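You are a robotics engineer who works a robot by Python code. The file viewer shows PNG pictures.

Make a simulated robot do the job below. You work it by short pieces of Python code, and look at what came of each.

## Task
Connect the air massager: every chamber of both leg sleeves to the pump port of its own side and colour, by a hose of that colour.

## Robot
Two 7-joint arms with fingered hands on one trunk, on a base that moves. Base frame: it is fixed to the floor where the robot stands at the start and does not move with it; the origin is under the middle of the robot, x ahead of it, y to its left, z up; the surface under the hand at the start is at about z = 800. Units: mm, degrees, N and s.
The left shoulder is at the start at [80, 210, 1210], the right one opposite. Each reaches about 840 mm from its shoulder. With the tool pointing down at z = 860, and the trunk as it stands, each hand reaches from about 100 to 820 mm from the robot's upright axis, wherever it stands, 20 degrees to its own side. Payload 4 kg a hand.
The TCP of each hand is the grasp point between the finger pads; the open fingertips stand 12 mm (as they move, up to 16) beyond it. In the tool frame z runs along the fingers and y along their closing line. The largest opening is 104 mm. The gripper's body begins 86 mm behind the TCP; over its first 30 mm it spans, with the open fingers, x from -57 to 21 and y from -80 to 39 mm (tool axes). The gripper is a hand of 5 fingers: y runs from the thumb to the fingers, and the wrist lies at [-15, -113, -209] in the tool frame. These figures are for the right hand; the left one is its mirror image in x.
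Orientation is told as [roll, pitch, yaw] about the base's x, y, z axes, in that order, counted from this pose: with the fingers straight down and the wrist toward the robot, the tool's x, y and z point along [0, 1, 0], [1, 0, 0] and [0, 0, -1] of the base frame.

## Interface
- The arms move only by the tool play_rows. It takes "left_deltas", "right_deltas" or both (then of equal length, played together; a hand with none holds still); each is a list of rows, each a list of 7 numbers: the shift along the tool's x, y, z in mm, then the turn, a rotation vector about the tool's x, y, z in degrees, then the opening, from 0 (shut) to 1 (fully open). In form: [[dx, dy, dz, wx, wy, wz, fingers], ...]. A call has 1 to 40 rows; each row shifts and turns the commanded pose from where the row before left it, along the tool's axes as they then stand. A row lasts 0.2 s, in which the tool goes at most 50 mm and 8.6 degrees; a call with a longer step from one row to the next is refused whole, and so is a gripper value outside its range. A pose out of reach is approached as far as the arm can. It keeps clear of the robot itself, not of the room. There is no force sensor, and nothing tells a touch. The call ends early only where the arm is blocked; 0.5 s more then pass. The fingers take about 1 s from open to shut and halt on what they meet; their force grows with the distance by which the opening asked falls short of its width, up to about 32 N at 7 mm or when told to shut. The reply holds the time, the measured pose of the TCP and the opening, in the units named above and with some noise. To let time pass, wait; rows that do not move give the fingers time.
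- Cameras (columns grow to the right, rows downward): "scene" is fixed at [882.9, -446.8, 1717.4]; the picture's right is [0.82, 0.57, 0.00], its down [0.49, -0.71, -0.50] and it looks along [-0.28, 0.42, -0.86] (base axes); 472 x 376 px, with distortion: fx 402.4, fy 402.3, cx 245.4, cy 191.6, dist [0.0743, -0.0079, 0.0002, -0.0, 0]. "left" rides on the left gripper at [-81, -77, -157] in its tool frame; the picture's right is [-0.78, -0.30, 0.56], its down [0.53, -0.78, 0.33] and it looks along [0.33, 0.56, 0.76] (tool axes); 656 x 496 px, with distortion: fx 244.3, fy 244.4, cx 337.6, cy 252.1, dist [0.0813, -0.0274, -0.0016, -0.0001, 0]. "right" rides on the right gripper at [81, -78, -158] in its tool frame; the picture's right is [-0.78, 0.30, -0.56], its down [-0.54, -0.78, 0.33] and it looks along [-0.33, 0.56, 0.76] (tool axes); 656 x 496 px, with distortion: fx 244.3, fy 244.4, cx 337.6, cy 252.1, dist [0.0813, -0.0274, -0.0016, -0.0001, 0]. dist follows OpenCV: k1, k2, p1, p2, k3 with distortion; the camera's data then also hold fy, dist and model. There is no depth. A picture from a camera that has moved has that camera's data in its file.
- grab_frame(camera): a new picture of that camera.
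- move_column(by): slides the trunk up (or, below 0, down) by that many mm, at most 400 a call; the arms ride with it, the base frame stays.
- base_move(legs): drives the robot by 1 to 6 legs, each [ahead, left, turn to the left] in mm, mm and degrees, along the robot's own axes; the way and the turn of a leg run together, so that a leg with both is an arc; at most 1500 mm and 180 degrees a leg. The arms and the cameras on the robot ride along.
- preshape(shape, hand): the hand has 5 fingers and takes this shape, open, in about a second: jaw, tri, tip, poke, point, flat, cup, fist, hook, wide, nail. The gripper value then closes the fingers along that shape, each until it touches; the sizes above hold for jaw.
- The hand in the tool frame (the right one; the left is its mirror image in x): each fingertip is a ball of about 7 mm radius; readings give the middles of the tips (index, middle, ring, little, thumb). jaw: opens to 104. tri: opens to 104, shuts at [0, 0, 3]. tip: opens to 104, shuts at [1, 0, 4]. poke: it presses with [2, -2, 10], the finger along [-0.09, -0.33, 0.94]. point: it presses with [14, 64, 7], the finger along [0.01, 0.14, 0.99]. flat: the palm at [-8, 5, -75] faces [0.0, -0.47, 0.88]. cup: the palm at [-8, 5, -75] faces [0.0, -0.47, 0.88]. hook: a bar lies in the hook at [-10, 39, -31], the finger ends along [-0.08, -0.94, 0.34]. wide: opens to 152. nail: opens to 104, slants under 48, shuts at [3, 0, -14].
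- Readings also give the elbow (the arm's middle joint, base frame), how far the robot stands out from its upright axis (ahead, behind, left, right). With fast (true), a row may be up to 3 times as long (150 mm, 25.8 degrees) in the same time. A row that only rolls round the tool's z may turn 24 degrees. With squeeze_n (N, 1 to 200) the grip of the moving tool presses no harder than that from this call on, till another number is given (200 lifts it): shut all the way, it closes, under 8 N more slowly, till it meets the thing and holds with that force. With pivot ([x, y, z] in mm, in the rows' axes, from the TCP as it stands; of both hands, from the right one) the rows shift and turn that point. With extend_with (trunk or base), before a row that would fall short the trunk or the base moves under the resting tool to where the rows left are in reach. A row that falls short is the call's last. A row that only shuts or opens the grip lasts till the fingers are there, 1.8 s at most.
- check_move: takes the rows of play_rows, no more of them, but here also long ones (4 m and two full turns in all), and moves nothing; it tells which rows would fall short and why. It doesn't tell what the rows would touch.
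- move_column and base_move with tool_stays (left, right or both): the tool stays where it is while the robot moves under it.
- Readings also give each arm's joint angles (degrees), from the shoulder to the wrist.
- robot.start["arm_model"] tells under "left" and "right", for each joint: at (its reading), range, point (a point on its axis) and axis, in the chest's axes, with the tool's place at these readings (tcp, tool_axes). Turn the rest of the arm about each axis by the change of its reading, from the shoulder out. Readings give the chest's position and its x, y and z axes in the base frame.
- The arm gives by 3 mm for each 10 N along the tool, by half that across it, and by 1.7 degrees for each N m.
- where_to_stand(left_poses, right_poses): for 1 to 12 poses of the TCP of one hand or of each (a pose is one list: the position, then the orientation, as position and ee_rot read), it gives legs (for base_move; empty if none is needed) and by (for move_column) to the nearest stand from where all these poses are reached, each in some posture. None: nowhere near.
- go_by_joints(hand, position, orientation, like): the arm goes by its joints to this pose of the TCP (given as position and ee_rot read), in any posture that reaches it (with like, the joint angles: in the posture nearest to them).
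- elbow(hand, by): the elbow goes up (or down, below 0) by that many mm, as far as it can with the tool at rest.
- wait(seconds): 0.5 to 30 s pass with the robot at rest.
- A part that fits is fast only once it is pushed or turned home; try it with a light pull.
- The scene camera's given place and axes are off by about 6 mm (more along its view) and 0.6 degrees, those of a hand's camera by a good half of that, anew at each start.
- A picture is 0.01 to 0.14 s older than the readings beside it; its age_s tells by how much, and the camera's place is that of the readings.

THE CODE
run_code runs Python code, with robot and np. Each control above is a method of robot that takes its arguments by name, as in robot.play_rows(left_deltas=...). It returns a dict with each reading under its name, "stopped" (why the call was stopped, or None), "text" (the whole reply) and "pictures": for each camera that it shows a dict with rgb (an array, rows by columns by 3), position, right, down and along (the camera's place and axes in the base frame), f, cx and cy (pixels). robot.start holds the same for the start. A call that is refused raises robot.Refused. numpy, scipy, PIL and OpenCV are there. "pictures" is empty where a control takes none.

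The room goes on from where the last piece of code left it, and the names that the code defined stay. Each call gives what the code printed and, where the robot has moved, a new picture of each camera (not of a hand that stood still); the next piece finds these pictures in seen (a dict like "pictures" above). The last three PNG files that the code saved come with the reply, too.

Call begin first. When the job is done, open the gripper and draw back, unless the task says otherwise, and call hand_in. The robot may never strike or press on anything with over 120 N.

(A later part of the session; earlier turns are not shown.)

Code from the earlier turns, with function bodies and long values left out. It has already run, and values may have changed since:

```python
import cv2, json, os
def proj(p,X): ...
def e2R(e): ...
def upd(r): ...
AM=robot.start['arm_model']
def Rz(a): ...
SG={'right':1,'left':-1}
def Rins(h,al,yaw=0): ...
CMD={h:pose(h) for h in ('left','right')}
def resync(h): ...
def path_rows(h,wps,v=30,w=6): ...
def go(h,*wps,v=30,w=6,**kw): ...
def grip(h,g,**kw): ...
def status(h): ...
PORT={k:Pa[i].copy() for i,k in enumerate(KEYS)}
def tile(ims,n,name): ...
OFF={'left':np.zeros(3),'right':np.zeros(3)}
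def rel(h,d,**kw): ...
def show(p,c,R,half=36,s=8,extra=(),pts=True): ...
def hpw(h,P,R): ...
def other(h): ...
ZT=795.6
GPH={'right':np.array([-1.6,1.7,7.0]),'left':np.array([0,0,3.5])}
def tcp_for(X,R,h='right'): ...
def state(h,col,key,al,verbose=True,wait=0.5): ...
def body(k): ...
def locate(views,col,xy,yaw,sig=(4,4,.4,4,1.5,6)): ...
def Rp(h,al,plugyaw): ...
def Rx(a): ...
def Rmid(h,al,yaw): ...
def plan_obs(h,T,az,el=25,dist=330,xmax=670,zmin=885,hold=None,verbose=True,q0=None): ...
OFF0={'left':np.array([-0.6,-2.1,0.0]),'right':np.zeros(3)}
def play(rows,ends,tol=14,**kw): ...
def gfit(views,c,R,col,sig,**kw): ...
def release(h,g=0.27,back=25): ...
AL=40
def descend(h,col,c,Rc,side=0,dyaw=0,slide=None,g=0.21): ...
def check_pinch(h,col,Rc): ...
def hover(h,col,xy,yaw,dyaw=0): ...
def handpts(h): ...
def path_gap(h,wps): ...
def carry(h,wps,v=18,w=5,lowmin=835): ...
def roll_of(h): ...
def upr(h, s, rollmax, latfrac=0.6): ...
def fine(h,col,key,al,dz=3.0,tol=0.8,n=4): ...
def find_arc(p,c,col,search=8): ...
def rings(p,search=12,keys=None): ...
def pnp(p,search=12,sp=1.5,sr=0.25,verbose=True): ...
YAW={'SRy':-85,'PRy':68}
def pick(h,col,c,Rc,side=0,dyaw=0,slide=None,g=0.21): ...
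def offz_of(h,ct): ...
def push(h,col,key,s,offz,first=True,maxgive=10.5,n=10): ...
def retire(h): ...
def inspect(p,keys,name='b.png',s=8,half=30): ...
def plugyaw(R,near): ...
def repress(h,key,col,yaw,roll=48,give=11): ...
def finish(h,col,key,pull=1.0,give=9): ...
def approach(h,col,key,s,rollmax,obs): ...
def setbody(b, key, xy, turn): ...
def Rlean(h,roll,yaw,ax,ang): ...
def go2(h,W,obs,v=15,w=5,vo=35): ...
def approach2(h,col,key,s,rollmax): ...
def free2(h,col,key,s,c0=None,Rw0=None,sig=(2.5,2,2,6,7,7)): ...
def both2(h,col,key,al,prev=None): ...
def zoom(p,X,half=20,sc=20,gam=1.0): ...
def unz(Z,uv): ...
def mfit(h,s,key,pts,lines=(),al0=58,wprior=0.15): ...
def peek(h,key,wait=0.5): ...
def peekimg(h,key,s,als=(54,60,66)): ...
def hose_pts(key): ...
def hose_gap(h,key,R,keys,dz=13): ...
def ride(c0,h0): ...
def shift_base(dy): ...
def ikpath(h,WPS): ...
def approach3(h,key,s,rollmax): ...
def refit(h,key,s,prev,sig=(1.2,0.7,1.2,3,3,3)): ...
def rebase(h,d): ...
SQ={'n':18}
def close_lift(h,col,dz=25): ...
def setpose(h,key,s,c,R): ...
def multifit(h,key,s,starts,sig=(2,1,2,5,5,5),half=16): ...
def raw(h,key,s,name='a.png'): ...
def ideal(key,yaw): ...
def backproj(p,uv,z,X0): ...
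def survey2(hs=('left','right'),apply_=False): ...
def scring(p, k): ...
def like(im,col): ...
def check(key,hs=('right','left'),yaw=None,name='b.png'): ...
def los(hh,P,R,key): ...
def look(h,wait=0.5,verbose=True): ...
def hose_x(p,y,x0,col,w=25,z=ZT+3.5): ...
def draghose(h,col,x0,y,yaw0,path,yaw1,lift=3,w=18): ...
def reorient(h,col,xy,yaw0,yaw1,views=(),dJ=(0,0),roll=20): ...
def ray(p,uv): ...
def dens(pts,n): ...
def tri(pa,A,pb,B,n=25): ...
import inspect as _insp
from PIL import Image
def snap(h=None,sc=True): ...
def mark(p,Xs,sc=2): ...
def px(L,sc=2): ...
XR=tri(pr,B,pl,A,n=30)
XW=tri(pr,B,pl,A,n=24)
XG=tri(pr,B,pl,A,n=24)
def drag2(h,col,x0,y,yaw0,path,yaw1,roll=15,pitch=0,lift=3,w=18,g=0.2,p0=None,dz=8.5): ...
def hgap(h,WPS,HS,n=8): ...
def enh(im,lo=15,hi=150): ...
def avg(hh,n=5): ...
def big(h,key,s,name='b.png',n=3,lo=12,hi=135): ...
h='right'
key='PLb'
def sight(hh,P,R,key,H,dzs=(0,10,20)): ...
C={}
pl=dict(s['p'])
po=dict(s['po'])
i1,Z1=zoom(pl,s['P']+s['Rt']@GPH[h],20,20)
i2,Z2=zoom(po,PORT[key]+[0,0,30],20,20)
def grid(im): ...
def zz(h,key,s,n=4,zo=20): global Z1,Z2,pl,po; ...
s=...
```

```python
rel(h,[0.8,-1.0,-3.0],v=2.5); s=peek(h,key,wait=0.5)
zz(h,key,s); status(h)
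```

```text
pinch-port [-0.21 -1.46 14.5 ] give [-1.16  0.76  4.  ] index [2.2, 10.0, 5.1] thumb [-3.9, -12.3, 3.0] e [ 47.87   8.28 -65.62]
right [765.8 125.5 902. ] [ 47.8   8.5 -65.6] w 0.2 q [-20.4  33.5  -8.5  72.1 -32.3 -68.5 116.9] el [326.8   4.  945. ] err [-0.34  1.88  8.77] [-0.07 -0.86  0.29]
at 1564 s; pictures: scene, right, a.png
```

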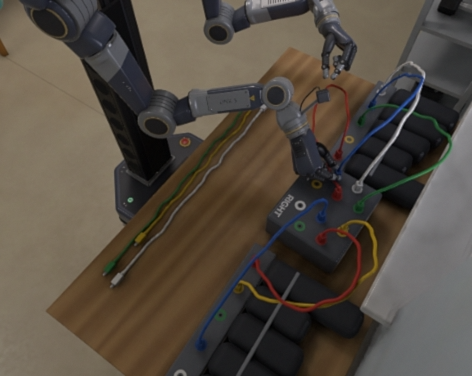

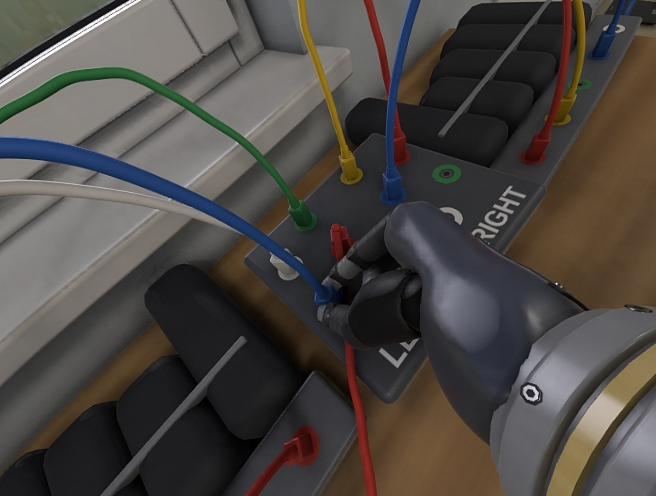

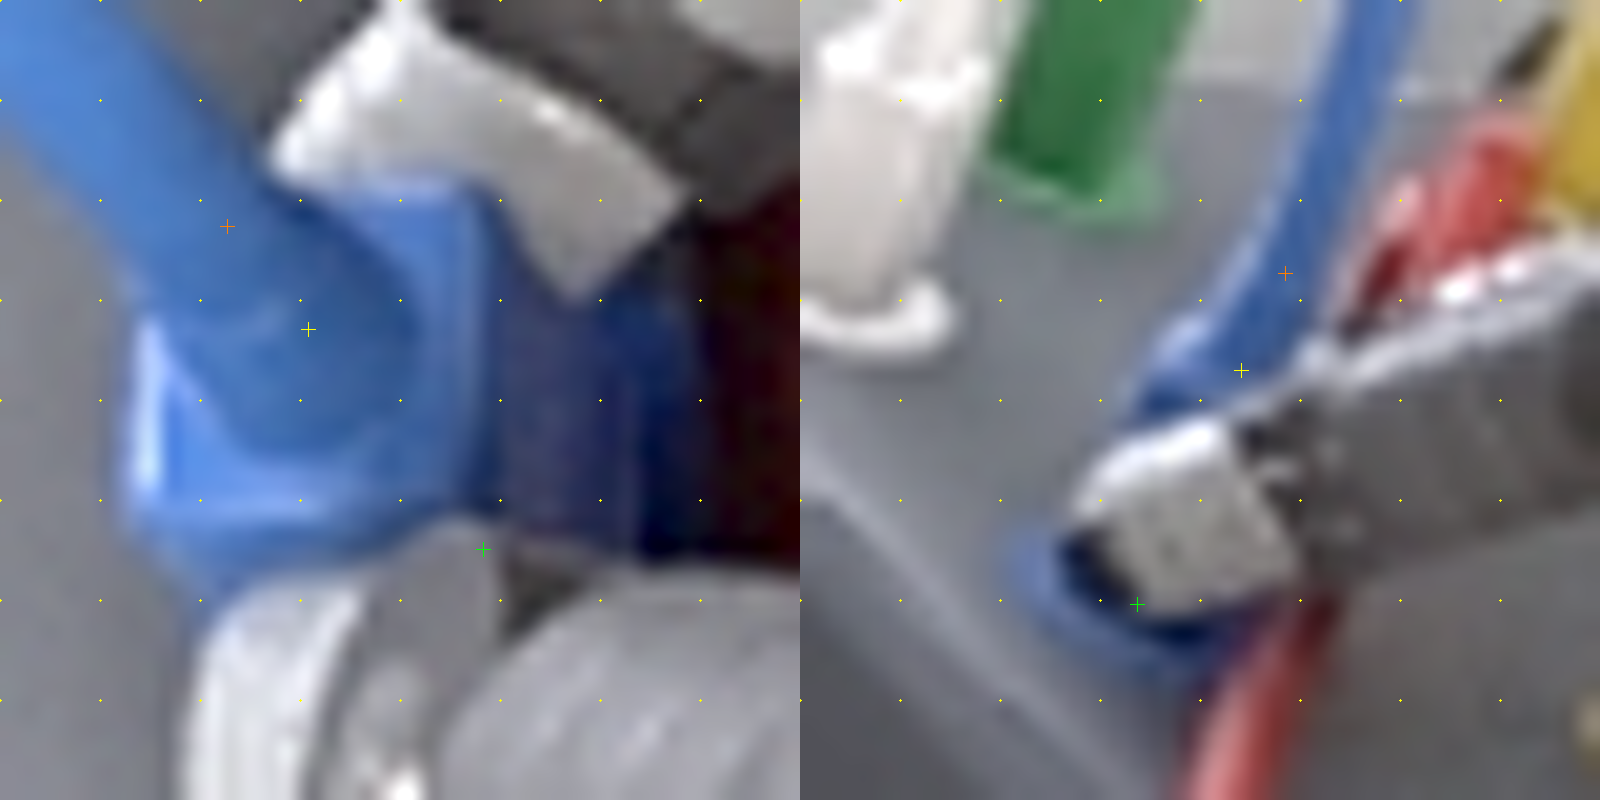

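```python
OFF0[h]=OFF0[h]-[0,0,2.0]
rel(h,[0,-0.3,-3.0],v=2.5); s=peek(h,key,wait=0.5)
finish(h,'b',key); check(key,name='a.png')
```

```text
pinch-port [ 0.16 -1.47 14.23] give [-0.79  1.03  8.72] index [1.4, 9.0, 4.8] thumb [-3.9, -12.3, 3.0] e [ 48.01   8.31 -65.57]
  (dropped PLb 6.4 px)
press 14.2/8.7  pull 15.5/-0.7  press 14.6/9.3 (pinch height/give)
pnp right PLy SRg PLg~ PLr~ PRy~ PRr~ PRb~ PRg~ SLr~ SRr~ SRy~ shift [ 0.91  1.4  -0.58] rot [0.02 0.04 0.04] rms 0.06
right true tcp [706.26  87.41 956.82] [ 47.03   8.61 -65.78] off [-0.65  1.39 -0.48]
pnp left PRw PLw~ PLb~ PLy~ shift [-0.47  0.87 -0.58] rot [-0.25 -0.09  0.14] rms 0.17
left true tcp [617.64 346.65 962.6 ] [-56.84 -18.69   1.21] off [1.61 1.71 1.61]
PLb gap 6.2 centre [-0.52 -0.03] axis [ 0.04  0.02 -1.  ] score 0.42
at 1576 s; pictures: scene, right, b.png, a.png
```

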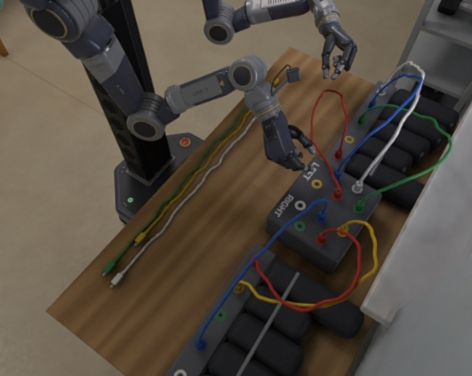

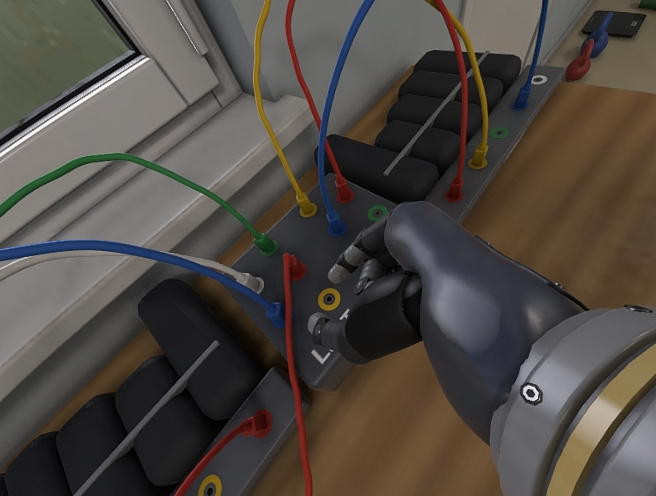

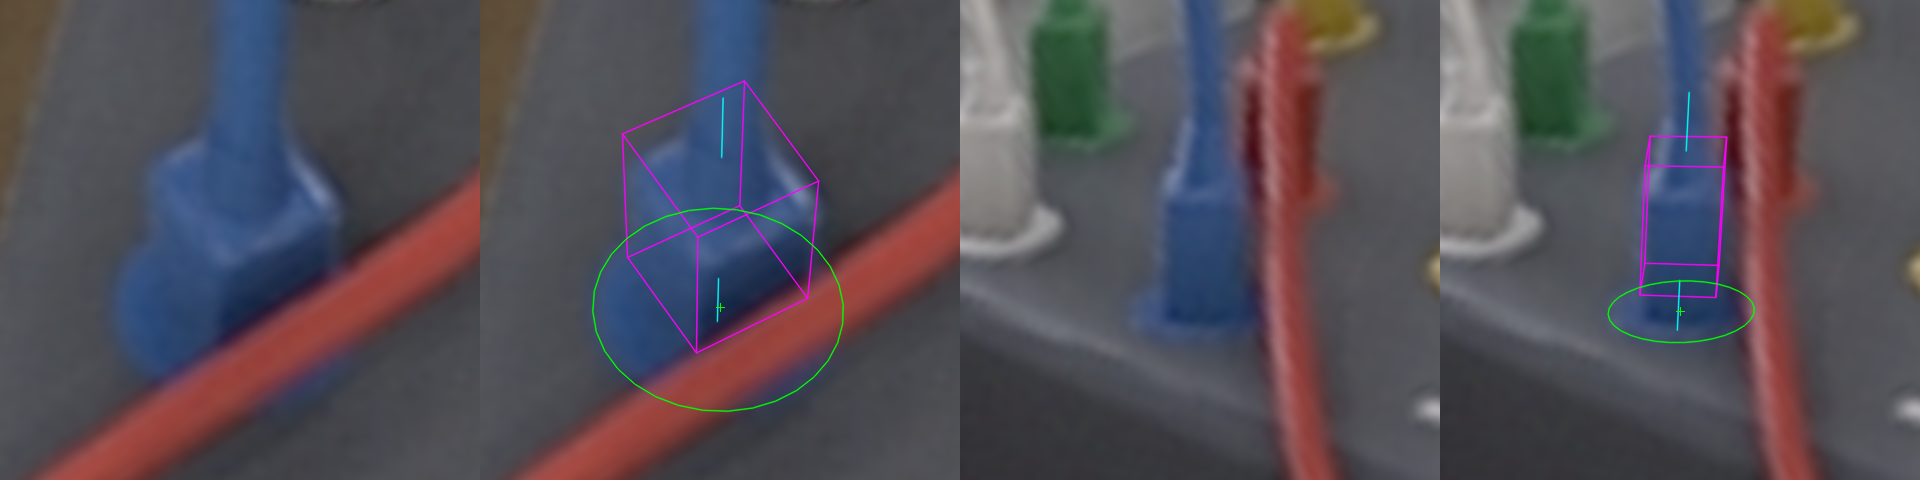

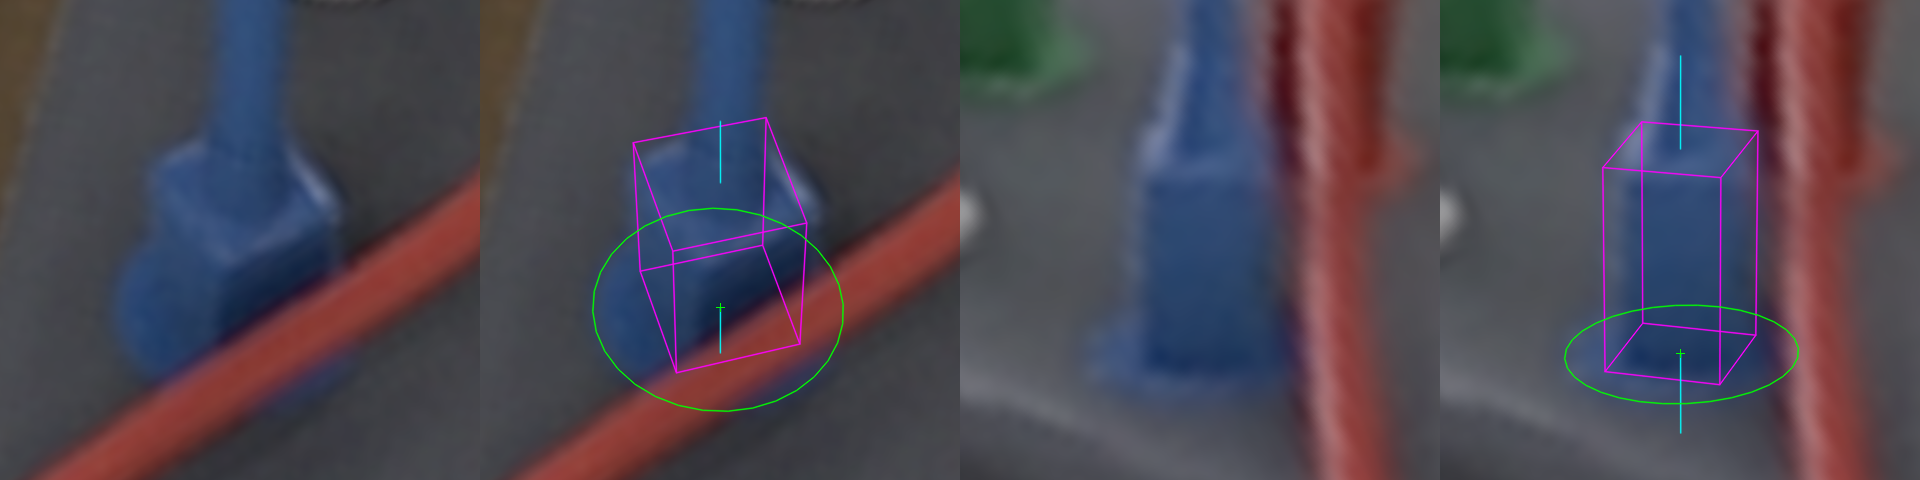

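```python
YAW['PLb']=-45
go('right',([640,40,1020],Rins('right',40,-40)),([540,-100,1040],Rins('right',35,-10)),v=25,w=7); status('right')
for hh,k,ks in (('left','PRg',['PLy','PRb','PRr']),('left','PRw',['PLy','PRg','PRb']),('right','PLy',['PLr','PLb','PRb','PRw'])):
    for yw in (55,65,80):
        print(hh,k,yw,hose_gap(hh,k,Rins(hh,40,yw*-SG[hh]),ks))
h='left'; key='SLy'
for yw in (50,65,80,95):
    for roll in (35,55):
        Rh=Rins(h,roll,yw); Y,r=hpw(h,tcp_for(PORT[key]+[0,0,14],Rh,h),Rh)
        print(yw,roll,hose_gap(h,key,Rh,['SLg','SLr']),'red',(np.linalg.norm(Y[:,None]-dens(XR,200)[None],axis=2).min(1)-r-3).round())
```

```text
right [ 541.   -99.  1043.1] [34.9 -0.2 -9.4] w 27.9 q [  29.5   30.2    8.7  118.7   44.5 -115.4   15.5] el [ 307.6 -108.9  941.7] err [1.  1.  3.1] [-0.13 -0.18  0.6 ]
left PRg 55 {'PLy': 49.0, 'PRb': 26.7, 'PRr': 37.8}
left PRg 65 {'PLy': 64.5, 'PRb': 27.0, 'PRr': 40.5}
left PRg 80 {'PLy': 74.8, 'PRb': 28.5, 'PRr': 44.5}
left PRw 55 {'PLy': 21.4, 'PRg': 37.2, 'PRb': 37.8}
left PRw 65 {'PLy': 30.2, 'PRg': 34.4, 'PRb': 40.5}
left PRw 80 {'PLy': 42.1, 'PRg': 30.6, 'PRb': 44.5}
right PLy 55 {'PLr': 37.6, 'PLb': 39.5, 'PRb': 64.4, 'PRw': 19.1}
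right PLy 65 {'PLr': 40.0, 'PLb': 36.4, 'PRb': 67.4, 'PRw': 27.6}
right PLy 80 {'PLr': 43.8, 'PLb': 32.1, 'PRb': 68.9, 'PRw': 39.3}
50 35 {'SLg': -0.9, 'SLr': 46.7} red [ 66.  44.  61.  70.  55.  45.  19. -22.  22.  79.  87.  51.]
50 55 {'SLg': 12.2, 'SLr': 46.9} red [66. 44. 79. 78. 51. 64. 31. -7. -8. 43. 79. 44.]
65 35 {'SLg': 11.5, 'SLr': 43.8} red [ 68.  41.  51.  62.  42.  25.  16. -26.  31.  93.  91.  55.]
65 55 {'SLg': 24.3, 'SLr': 44.0} red [68. 41. 71. 70. 33. 48. 33. -2. 16. 63. 83. 54.]
80 35 {'SLg': 24.9, 'SLr': 42.1} red [ 69.  39.  46.  55.  28.  14.  13. -15.  39. 100.  96.  60.]
80 55 {'SLg': 37.0, 'SLr': 42.2} red [69. 39. 65. 64. 17. 40. 32. 12. 31. 86. 88. 63.]
95 35 {'SLg': 38.0, 'SLr': 31.5} red [ 69.  38.  47.  51.  16.  20.   8.  -7.  46. 107. 100.  65.]
95 55 {'SLg': 42.6, 'SLr': 41.8} red [69. 38. 52. 61.  6. 25. 28. 12. 33. 89. 94. 70.]
at 1579 s; pictures: scene, right
```

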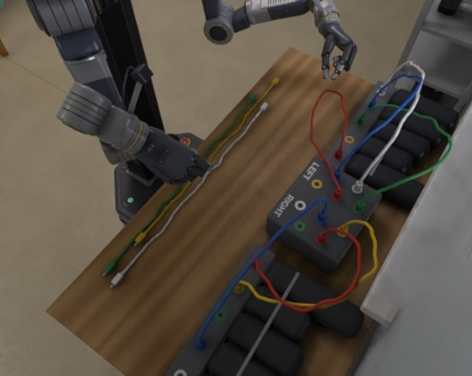

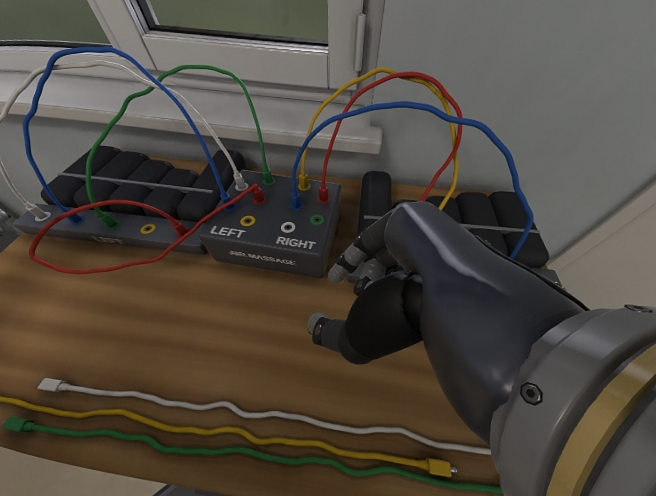

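```python
h='left'
print(ikpath(h,[([437,389,960],e2R([0,-5,0])),([437,404,878],Rp(h,AL,90)),([437,386,ZT+8.6],Rp(h,AL,90))]))
go(h,([560,400,1010],Rins(h,25,0)),v=25)
cB,RB_=hover(h,'y',(437,389),90)
```

```text
[437, 389, 960] [ -31.   -6.   45.  147.   13. -101.   -5.] 0.1 0.0
[437, 404, 878] [  1. -20. -34. 121. -67. -83.   6.] 0.0 25.5
[437, 386, 804.2] [ 20. -27. -43. 108. -76. -68.  17.] 0.0 38.7
True
!! far from the aim left [13.81  1.5   6.07] [-3.19  0.29  0.23]
!! far from the aim left [26.79 -8.82 93.84] [-53.15  -4.59  -1.72]
pnp left PLy SLy SLr~ SLb~ shift [-0.19 -0.29 -0.53] rot [-0.09  0.09  0.06] rms 0.07
left true tcp [449.99 389.87 968.83] [-3.21 -4.66  0.47] off [27.18 -8.85 93.47]
left [449.5 390.  969.2] [-3.2 -4.7  0.5] w 19.2 q [  41.4    0.7  -23.1  144.4   15.  -104.7   -7.6] el [166.5 365.7 909.8] err [26.69 -8.72 93.84] [-53.15  -4.59  -1.72]
plug [438.46 388.09 802.05] yaw 90.2 roll -1.0 pitch 0.6 (0.69, 0.0)
Traceback (most recent call last):
  File "code269", line 5, in <module>
    cB,RB_=hover(h,'y',(437,389),90)
           ~~~~~^^^^^^^^^^^^^^^^^^^^
  File "code71", line 9, in hover
    Image.fromarray(np.hstack([show(p0,c,Rc,24,10),show(p,c,Rc,24,10),cv2.resize(oshow(p0,ZT+3,xr,yr,0.25),(960,480))])).save('a.png')
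                                                                                 ~~~~~^^^^^^^^^^^^^^^^^^^^
  File "code18", line 3, in oshow
    return grid(bright(ortho(p,z,xr,yr,res)),xr,yr,res,step)
TypeError: grid() takes 1 positional argument but 5 were given
at 1584 s; pictures: scene, left
```

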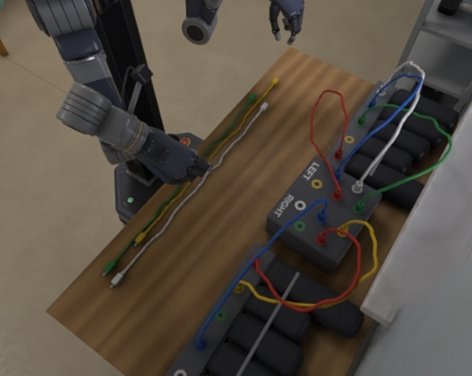

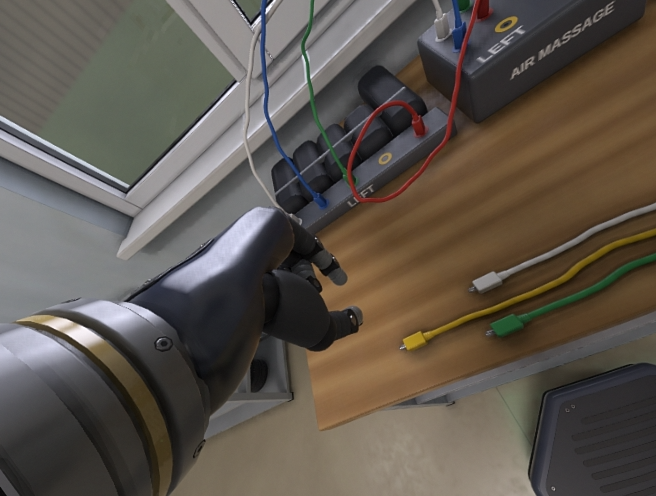

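```python
import linecache, types, dis
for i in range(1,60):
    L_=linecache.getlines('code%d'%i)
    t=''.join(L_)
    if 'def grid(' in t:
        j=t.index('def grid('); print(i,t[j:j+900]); 
def gl(co):
    s_={i.argval for i in dis.get_instructions(co) if i.opname=='LOAD_GLOBAL'}
    for c__ in co.co_consts:
        if isinstance(c__,types.CodeType): s_|=gl(c__)
    return s_
mine='snap mark px enh avg big hgap sight zz drag2 C W A B Z1 Z2 pl po pr ps X XB XR XW XG RA RB RC RL WL Wp arc im tip dR cp L Y r az el roll yw k ks hh nm grid XH Xg Rg_ Rr_ wp rows end a b d_ ims i1 i2 R_ WPS Rh off Pn P R u g n t j i al s p0 p1'.split()
for nme,f in list(globals().items()):
    if isinstance(f,types.FunctionType) and f.__code__.co_filename.startswith('code') and int(f.__code__.co_filename[4:])<203:
        c2=gl(f.__code__)&set(mine)
        if c2: print(nme,c2)
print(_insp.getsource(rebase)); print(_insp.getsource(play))
```

```text
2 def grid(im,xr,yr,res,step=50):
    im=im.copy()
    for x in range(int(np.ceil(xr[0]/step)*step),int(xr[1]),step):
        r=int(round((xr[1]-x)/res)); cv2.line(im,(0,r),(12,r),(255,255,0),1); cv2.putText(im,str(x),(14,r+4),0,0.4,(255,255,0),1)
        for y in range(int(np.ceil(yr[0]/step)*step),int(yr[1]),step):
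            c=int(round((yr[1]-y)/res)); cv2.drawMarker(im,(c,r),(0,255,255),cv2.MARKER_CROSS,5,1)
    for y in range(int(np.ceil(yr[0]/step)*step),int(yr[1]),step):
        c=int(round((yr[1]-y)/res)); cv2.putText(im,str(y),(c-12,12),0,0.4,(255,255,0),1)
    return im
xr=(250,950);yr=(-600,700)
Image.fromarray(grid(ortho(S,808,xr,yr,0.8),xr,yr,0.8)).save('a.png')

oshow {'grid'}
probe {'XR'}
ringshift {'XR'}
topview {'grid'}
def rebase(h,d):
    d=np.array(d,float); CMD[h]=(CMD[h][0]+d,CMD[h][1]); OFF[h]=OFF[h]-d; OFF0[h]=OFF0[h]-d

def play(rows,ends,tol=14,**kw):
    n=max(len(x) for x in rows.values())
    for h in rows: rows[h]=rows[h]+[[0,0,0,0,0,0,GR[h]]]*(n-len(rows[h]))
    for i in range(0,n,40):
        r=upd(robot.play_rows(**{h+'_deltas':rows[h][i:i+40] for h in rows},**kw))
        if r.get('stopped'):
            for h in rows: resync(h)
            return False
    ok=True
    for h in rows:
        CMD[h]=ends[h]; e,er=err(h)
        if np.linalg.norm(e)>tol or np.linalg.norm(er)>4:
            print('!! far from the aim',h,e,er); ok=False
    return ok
at 1584 s; pictures: none, as the robot has not moved
```

```python
dots=grid
t=''.join(linecache.getlines('code2')); j=t.index('def grid('); exec(t[j:t.index('xr=(250,950)')])
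src=_insp.getsource(zz).replace('grid(','dots('); exec(src)
for nme,f in list(globals().items()):
    if isinstance(f,types.FunctionType) and f.__code__.co_filename.startswith('code') and gl(f.__code__)&{'probe','ringshift'}: print('uses',nme)
print(AM['left']['range'])
resync('left'); status('left'); OFF['left']=np.zeros(3)
```

```text
uses probe
[[-107.0, 107.0], [-66.0, 124.0], [-147.0, 147.0], [2.0, 147.0], [-164.0, 164.0], [-115.0, 115.0], [-172.0, 172.0]]
left [449.5 390.  969.2] [-3.2 -4.7  0.5] w 19.2 q [  41.4    0.7  -23.1  144.4   15.  -104.7   -7.6] el [166.5 365.7 909.8] err [0. 0. 0.] [0. 0. 0.]
at 1584 s; pictures: none, as the robot has not moved
```

```python
h='left'; p0=look(h,verbose=False); Rk=Rp(h,AL,90)
W=[(tcp_for([470,395,930],e2R([20,0,0]),h),e2R([20,0,0])),(tcp_for([455,402,890],Rk,h),Rk),(tcp_for([438,403,878],Rk,h),Rk)]
rows,end=path_rows(h,W+[(tcp_for([438,386,ZT+8.6],Rk,h),Rk)],25,6); print(robot.check_move(left_deltas=rows)['text'][:300])
ok=go(h,*W,v=22); status(h); assert ok
p=look(h); cB,RB_=locate([p0,p],'y',(438,388),90)
tile([show(p0,cB,RB_,24,10),show(p,cB,RB_,24,10)],2,'a.png')
```

```text
every row is in reach
left fingertips at the last pose, as now bent (base frame): [[456.0, 386.0, 804.0], [434.0, 352.0, 844.0], [431.0, 356.0, 861.0], [430.0, 358.0, 874.0], [420.0, 385.0, 805.0]]
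left [438.4 399.7 880.5] [50.5 -0.2 -0.3] w 19.2 q [ 13.2 -23.3 -41.9 120.8 -70.5 -78.1   4.3] el [ 52.5 354.  940.3] err [ 1.    0.69 -0.06] [ 0.5 -0.2 -0.3]
pnp: no rings
  (usual correction)
left true tcp [440.11 394.91 878.78] [50.2  -0.06 -0.64] off [ 2.71 -4.1  -1.78]
plug [439.28 387.02 803.06] yaw 91.8 roll -6.7 pitch -1.2 (0.58, 0.1)
at 1587 s; pictures: scene, left, a.png
```

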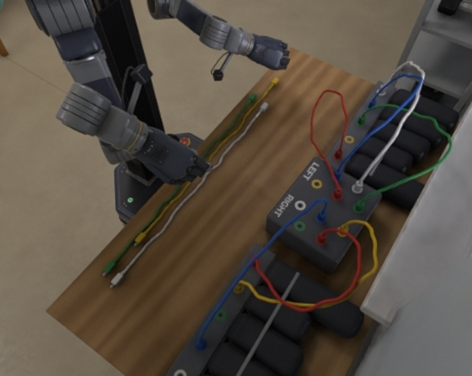

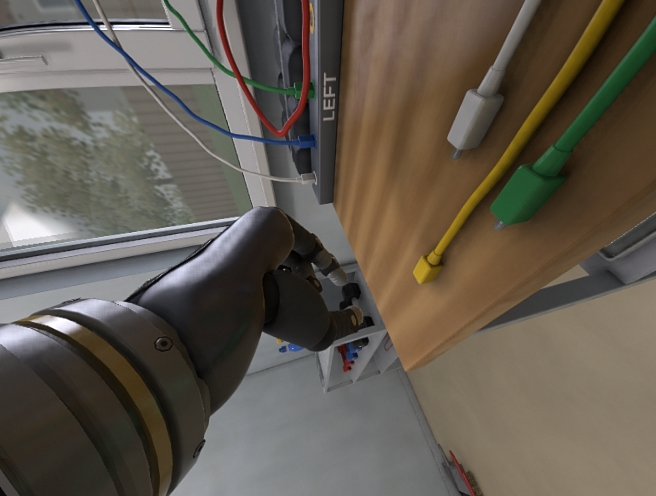

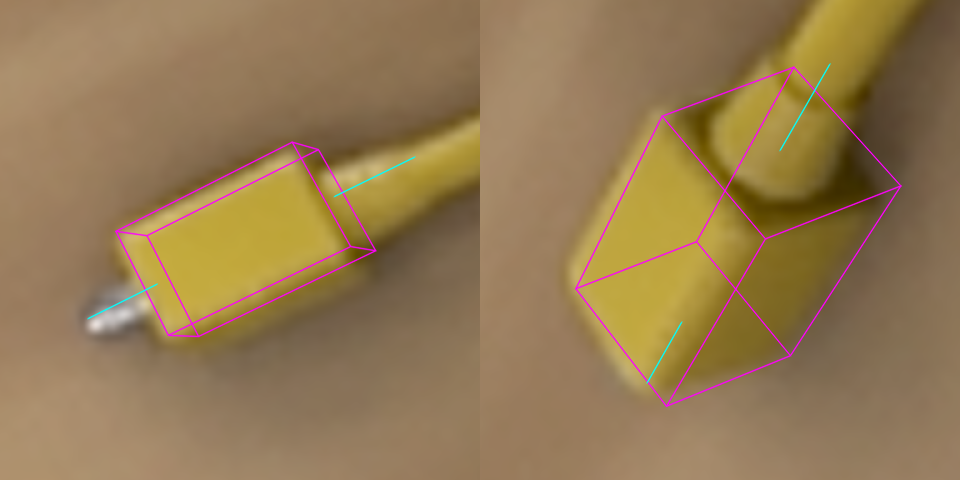

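```python
SQ['n']=25
al=pick(h,'y',np.array([439.5,387.3,802.5]),Rz(90.3)); status(h)
```

```text
plug from pinch (along, across, up) [ 3.12  0.76 -2.43] (0.54, 0.0) err [2.71 0.43 0.18] [ 0.6 -0.1 -0.1]
plug from pinch (along, across, up) [ 2.58  0.65 -2.04] (0.59, 0.0) err [2.61 0.43 0.41] [ 0.6 -0.1 -0.1]
held [-1.11 -0.    2.02] [41.55 -1.65] (0.59, 0.0) [-1.1, 11.5, 5.0] [0.0, -11.6, 2.6]
left [438.5 384.9 833.4] [50.5 -0.1  0.2] w 5.0 q [ 12.1 -23.6 -40.8 111.7 -72.5 -75.4  13.7] el [ 51.4 355.2 942.7] err [ 1.81  0.03 -0.19] [ 0.5 -0.1 -0.1]
at 1597 s; pictures: scene, left, a.png
```

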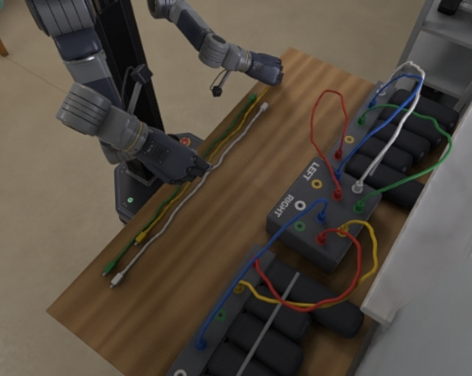

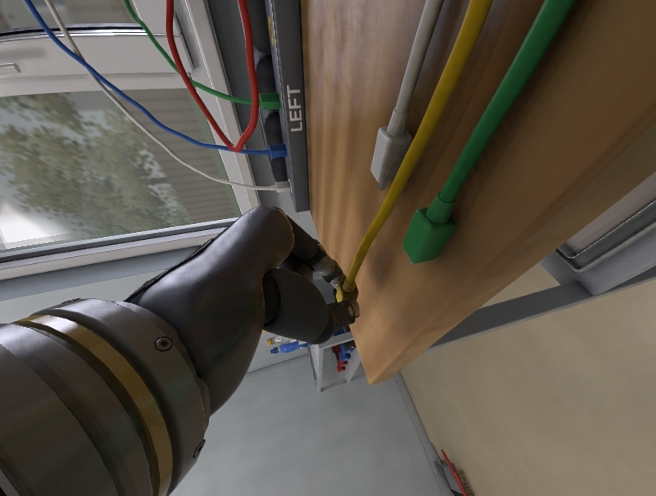

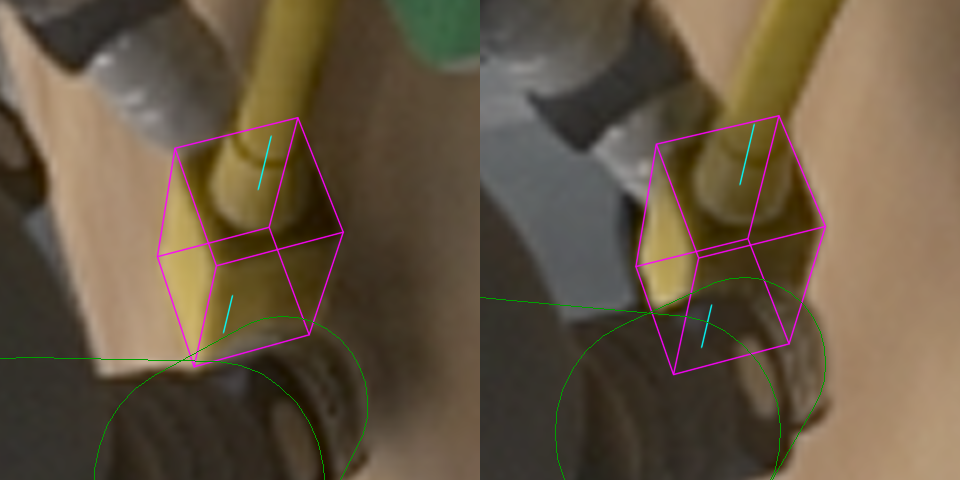

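```python
h='left'; key='SLy'; yaw=82
Rh=Rins(h,48,yaw)
WPS=[([470,375,900],CMD[h][1]),([590,335,1020],Rmid(h,44,yaw)),([700,300,985],Rins(h,48,yaw)),([726,296,950],Rins(h,48,yaw)),(PORT[key]+[-3,0,44],Rh),(PORT[key]+[0,0,14],Rh)]
print(ikpath(h,WPS)); print(hgap(h,WPS,[XR,XG,XW]))
ok=carry(h,WPS[:4],v=16); upd(robot.wait(seconds=0.8))
ps=robot.grab_frame(camera='scene')['pictures']['scene']
Image.fromarray(ps['rgb'][0:300,120:420]).resize((900,900),Image.LANCZOS).save('a.png')
s=state(h,'y',key,42); Image.fromarray(s['img']).save('b.png')
for az,el,q0 in ((-122,16,[18,34,-53,85,77,-49,-105]),(-130,18,[18,34,-53,85,77,-49,-105]),(-125,22,[-13,7,-16,98,32,-22,20])):
    Po,Ro=plan_obs('right',PORT[key]+[0,0,12],az,el,370,640,945,hold=(tcp_for(PORT[key]+[0,0,20],Rh,h),Rh),q0=q0); C[az,el]=(Po,Ro)
    print('   sight',sight('right',Po,Ro,key,XR),los('right',Po,Ro,key))
```

```text
[470, 375, 900] [ 50. -27. -73. 117. -77. -74.  -5.] 0.0 30.2
[590, 335, 1020] [  71.  -11.  -98.   87. -134.  -73.   95.] 0.0 30.3
[700, 300, 985] [ 107.  -56. -103.   94.  -83.  -51.   93.] 0.0 0.0
[726, 296, 950] [107. -63. -90.  88. -95. -37. 101.] 13.1 0.0
[730.99 294.54 869.89] [107. -51. -90.  79. -94. -36. 114.] 19.0 0.0
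[733.99 294.54 839.89] [107. -47. -90.  76. -95. -35. 120.] 24.4 0.0
False
[[ 93. 236. 263.]
 [ 82. 182. 195.]
 [ 52.  87. 121.]
 [ 18.  54. 121.]
 [ -9.  39. 122.]
 [ -4.  36. 144.]]
path gap, low 194 854
left [721.3 295.1 953.4] [-48.1  -0.4  82.1] w 5.1 q [ -9.   30.6 -23.1  85.9 -41.2 -88.2 121.8] el [322.4 358.3 940.9] err [-1.56 -0.74 -0.19] [ 0.38 -0.15  0.1 ]
pnp left SLr~ shift [-1.48 -0.14 -0.45] rot [-0.12 -0.16  0.1 ] rms 0.04
left true tcp [722.5  293.88 951.93] [-47.97  -0.46  82.05] off [-0.36 -1.96 -1.66]
in hand [0.55 0.7  0.41] [53.68  4.81] n [] | tip-port [-13.4    2.41 102.88] axis [-0.09  0.1  -0.99] | err [-0.56 -1.04 -0.39] [ 0.38 -0.15 -0.  ]
obs right [626.  91. 964.] [-48. -29. 109.] q [  42.   26.  -43.   89.   91.  -73. -110.] cost 4.0 dist 434 az -125 el 17 gap 59 low 944
   sight [14.5, 21.3, 28.1] 41.7
obs right [ 619.  274. 1035.] [-11. -42. 103.] q [ 12.  53. -46.  67. 107. -66. -76.] cost 1223.8 dist 361 az -135 el 44 gap -10 low 1012
   sight [34.1, 29.0, 23.7] 85.4
obs right [620. -18. 965.] [-29. -35.  36.] q [ -1.  -5.   5. 119.  26. -41. -47.] cost 9.4 dist 430 az -137 el 22 gap 130 low 944
   sight [26.9, 33.7, 40.6] 71.4
at 1608 s; pictures: scene, left, a.png, b.png
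```

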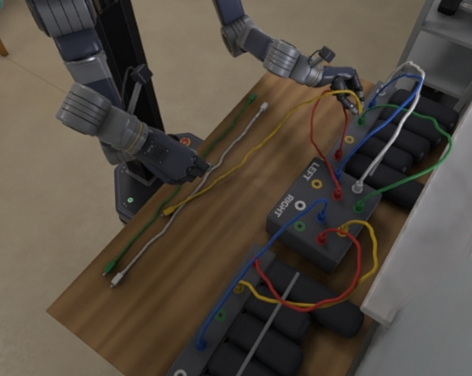

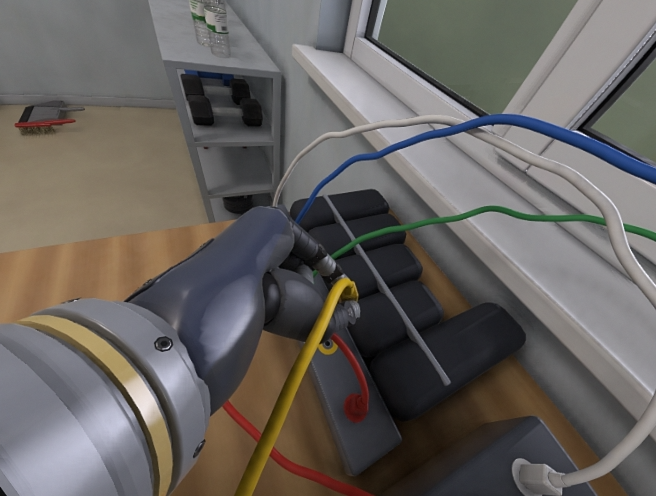

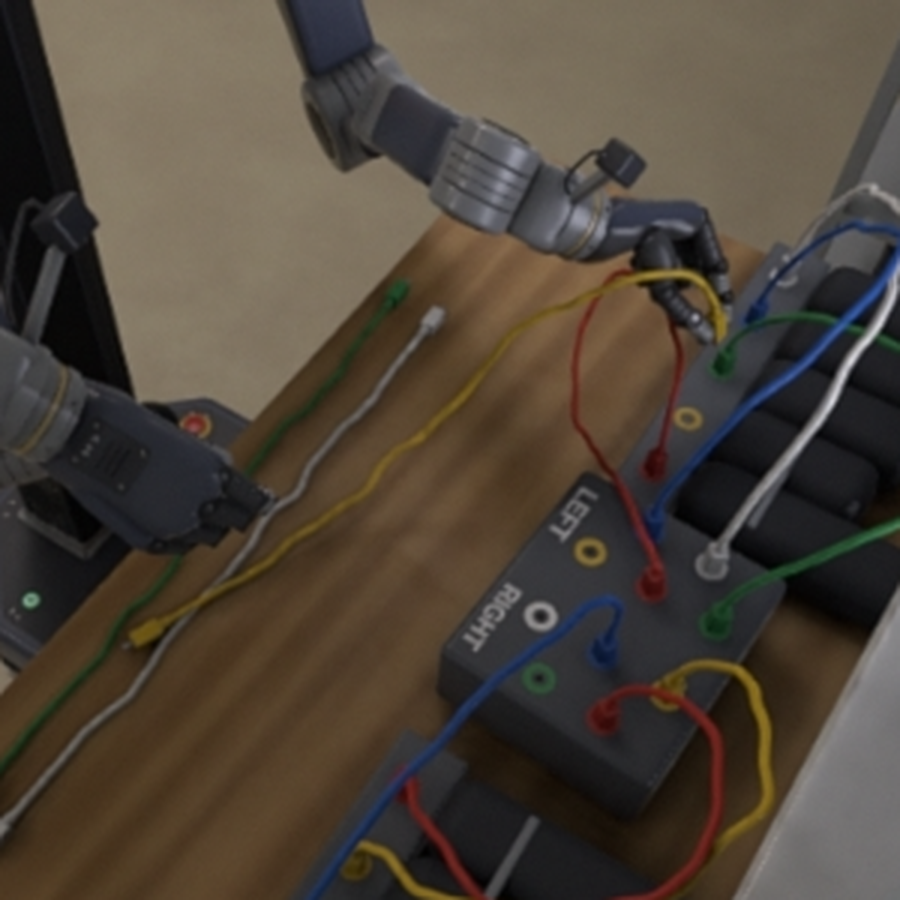

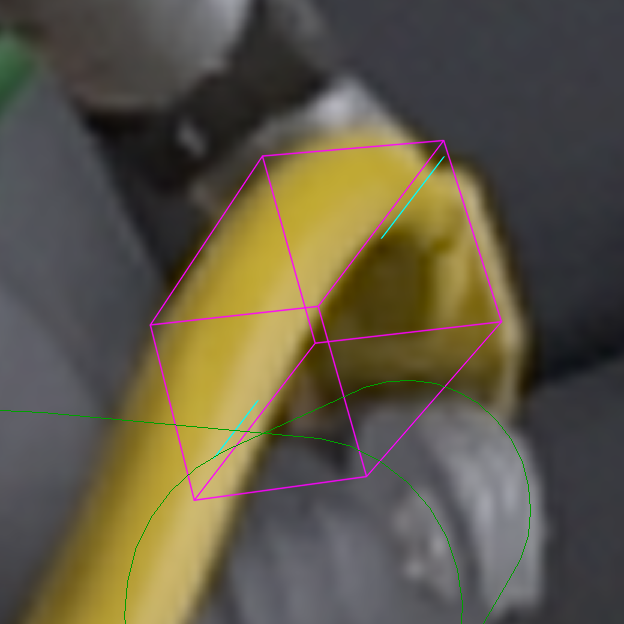

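```python
Po,Ro=C[-122,16]; Rh=Rins(h,38,yaw)
Wo=[([580,0,1020],e2R([10,-30,30])),(Po,Ro)]; print(path_gap('right',Wo))
rows,end=path_rows('right',Wo,35,7); print(robot.check_move(right_deltas=rows[:40])['text'][:100])
go2(h,[(tcp_for(PORT[key]+[0,0,90],Rh,h),Rh),(tcp_for(PORT[key]+[-1,0,46],Rh,h),Rh)],Wo,v=8); status(h); status('right')
s=peek(h,key); s=multifit(h,key,s,[(20,0),(30,0),(40,0)],sig=(1.5,.8,1.5,4,4,4)); big(h,key,s)
```

```text
(75, 944)
every row is in reach
right fingertips at the last pose, as now bent (base frame): [[621.0, 111.0, 9
left [731.8 296.6 875.6] [-38.3  -0.6  82.1] w 4.9 q [-10.3  32.1 -21.4  72.8 -37.6 -85.6 122.3] el [329.8 353.9 946.6] err [ 1.29  2.32 -0.36] [ 0.55 -0.38  0.1 ]
right [624.6  94.1 965.7] [-48.6 -29.  109.5] w 27.9 q [  15.7   20.4   -5.8   89.8   79.8  -85.4 -110.6] el [268.6 -72.4 923.8] err [-1.14  3.03  1.86] [ 0.22 -0.26  0.52]
pinch-port [ 0.09  0.3  45.35] give [ 2.57  0.02 -0.82] index [-1.6, 9.9, 4.5] thumb [-0.2, -12.9, 2.6] e [-38.15  -0.58  81.91]
free fit: centre [ 3.31  1.02 45.37] axis [ 0.26  0.01 -0.97] tip [ 9.21  1.25 23.46] in hand [-1.83  1.77  6.59] [23.31  2.1 ] (0.35, 0.0)
free fit: centre [ 3.2  -0.36 45.58] axis [ 0.14  0.11 -0.98] tip [ 6.46  2.17 23.26] in hand [-2.04  0.39  6.48] [30.83  6.92] (0.35, 0.0)
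free fit: centre [ 3.34 -0.26 43.88] axis [ 0.07  0.1  -0.99] tip [ 5.01  1.97 21.35] in hand [-1.09  0.49  7.89] [34.75  5.58] (0.34, 4.3)
best tip [ 5.01  1.97 21.35] al 34.75399635580221 [0.386, 0.385, 0.376]
at 1620 s; pictures: scene, right, left, a.png, b.png
```

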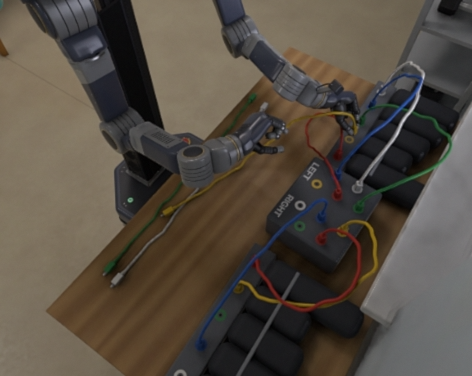

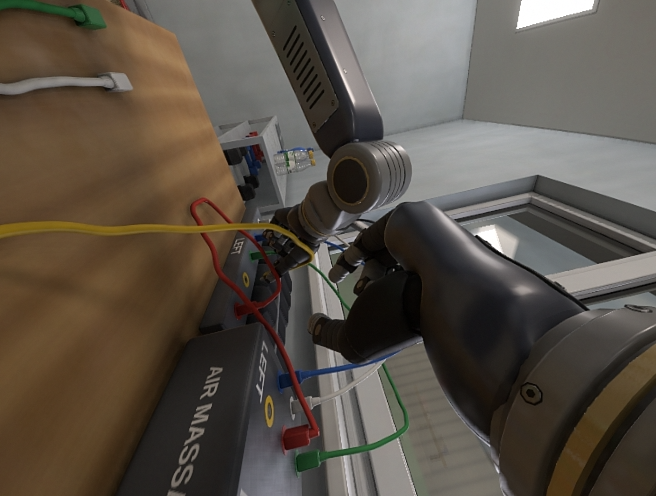

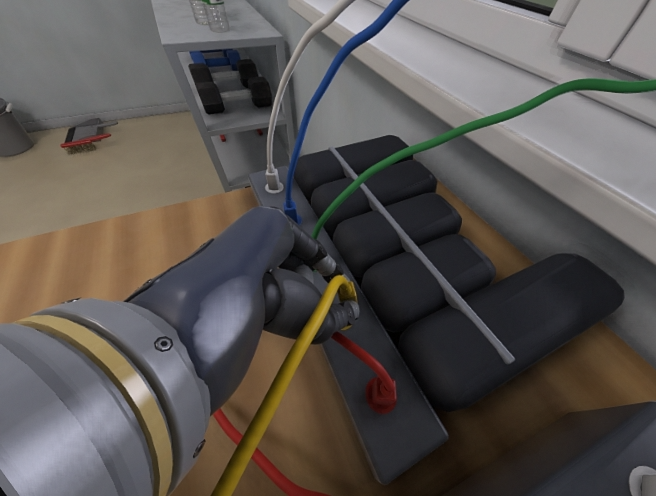

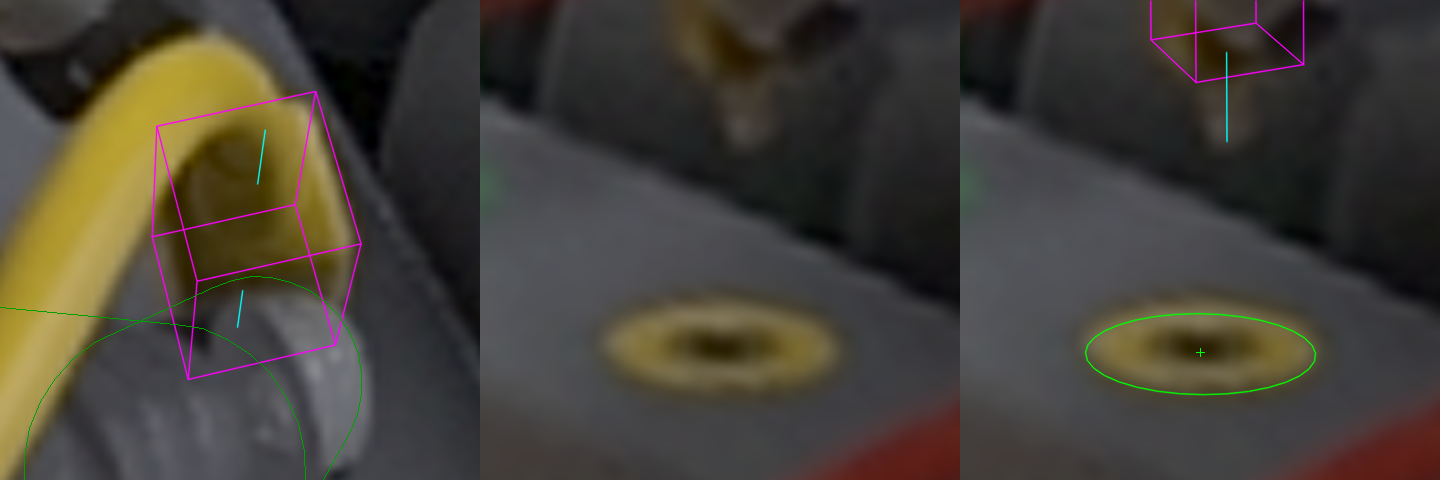

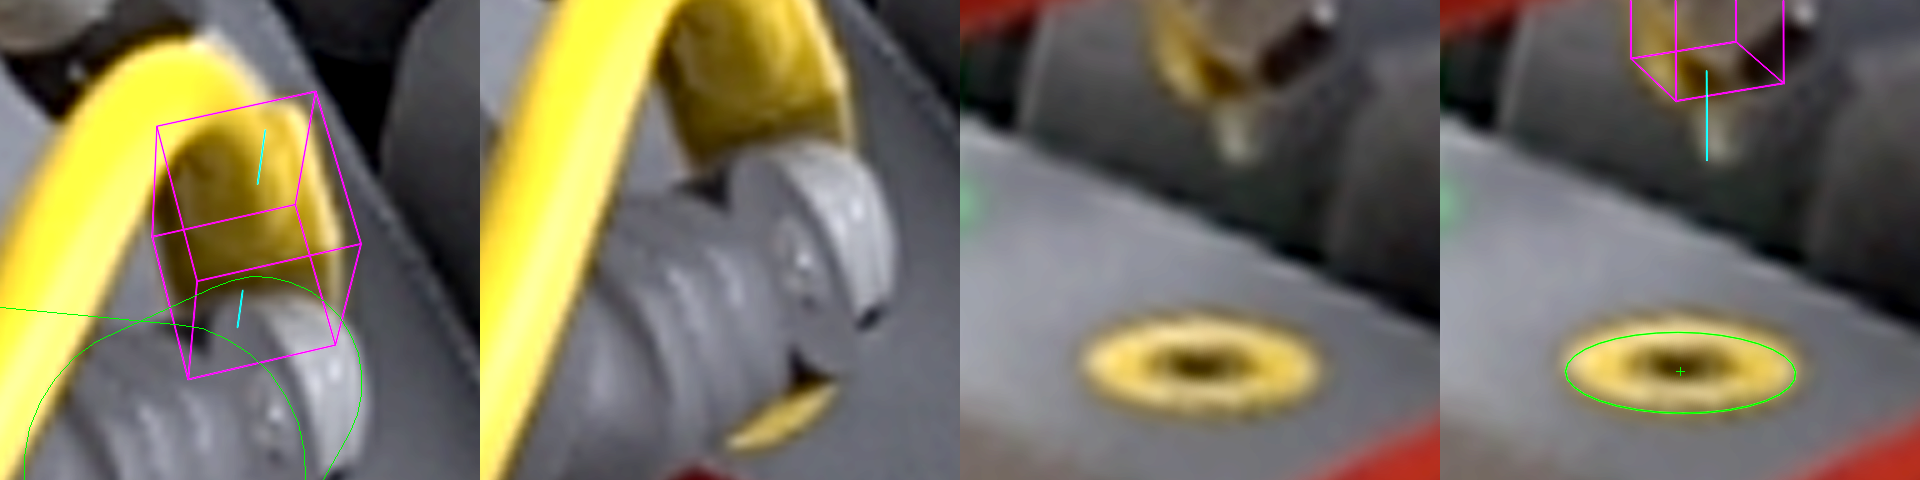

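```python
zz(h,key,s,zo=38)
```

```text
at 1627 s; pictures: a.png
```

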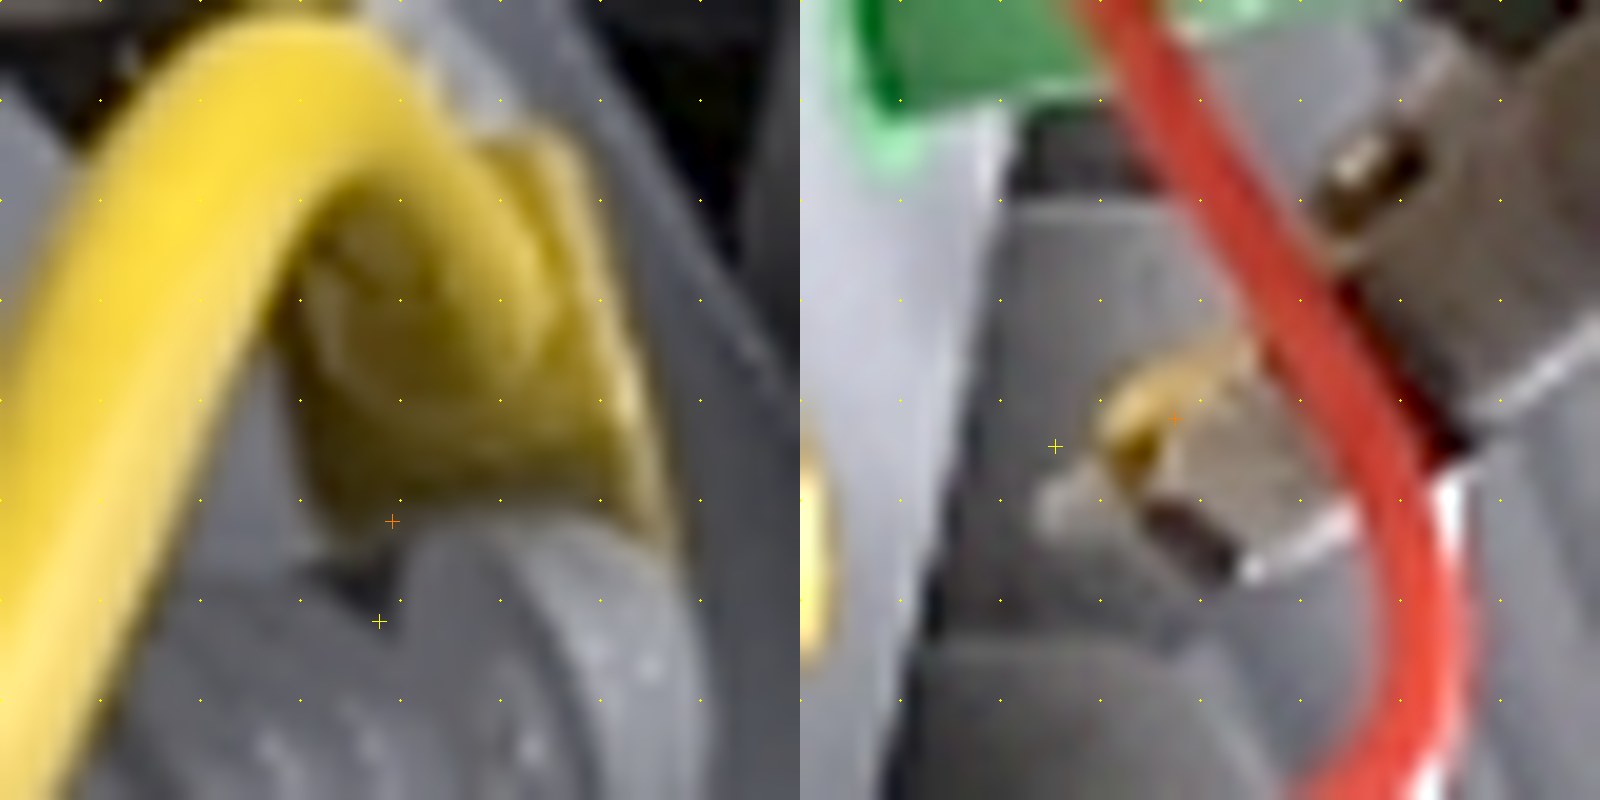

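```python
s=mfit(h,s,key,[(pl,Z1,(-12.5,6.5,6.5),(555,122)),(pl,Z1,(-12.5,-6.5,6.5),(640,440)),(pl,Z1,(-12.5,-6.5,-6.5),(305,482)),(po,Z2,(22.5,0,0),(240,520)),(po,Z2,(12.5,0,0),(335,480))],lines=[(po,Z2,(12.5,6.5,-6.5),(-12.5,6.5,-6.5),(400,345))],al0=22)
tile(s['imgs'],3,'a.png')
```

```text
manual fit: centre [ 2.81 -0.16 42.67] axis [ 0.2   0.04 -0.98] tip [ 7.28  0.71 20.44] in hand [0.08 0.5  8.51] [27.2   3.19] res [ 0.8 -0.1 -0.6 -1.3 -0.2  1.8 -0.8 -0.2  0.5 -0.4 -0.7]
at 1627 s; pictures: a.png
```

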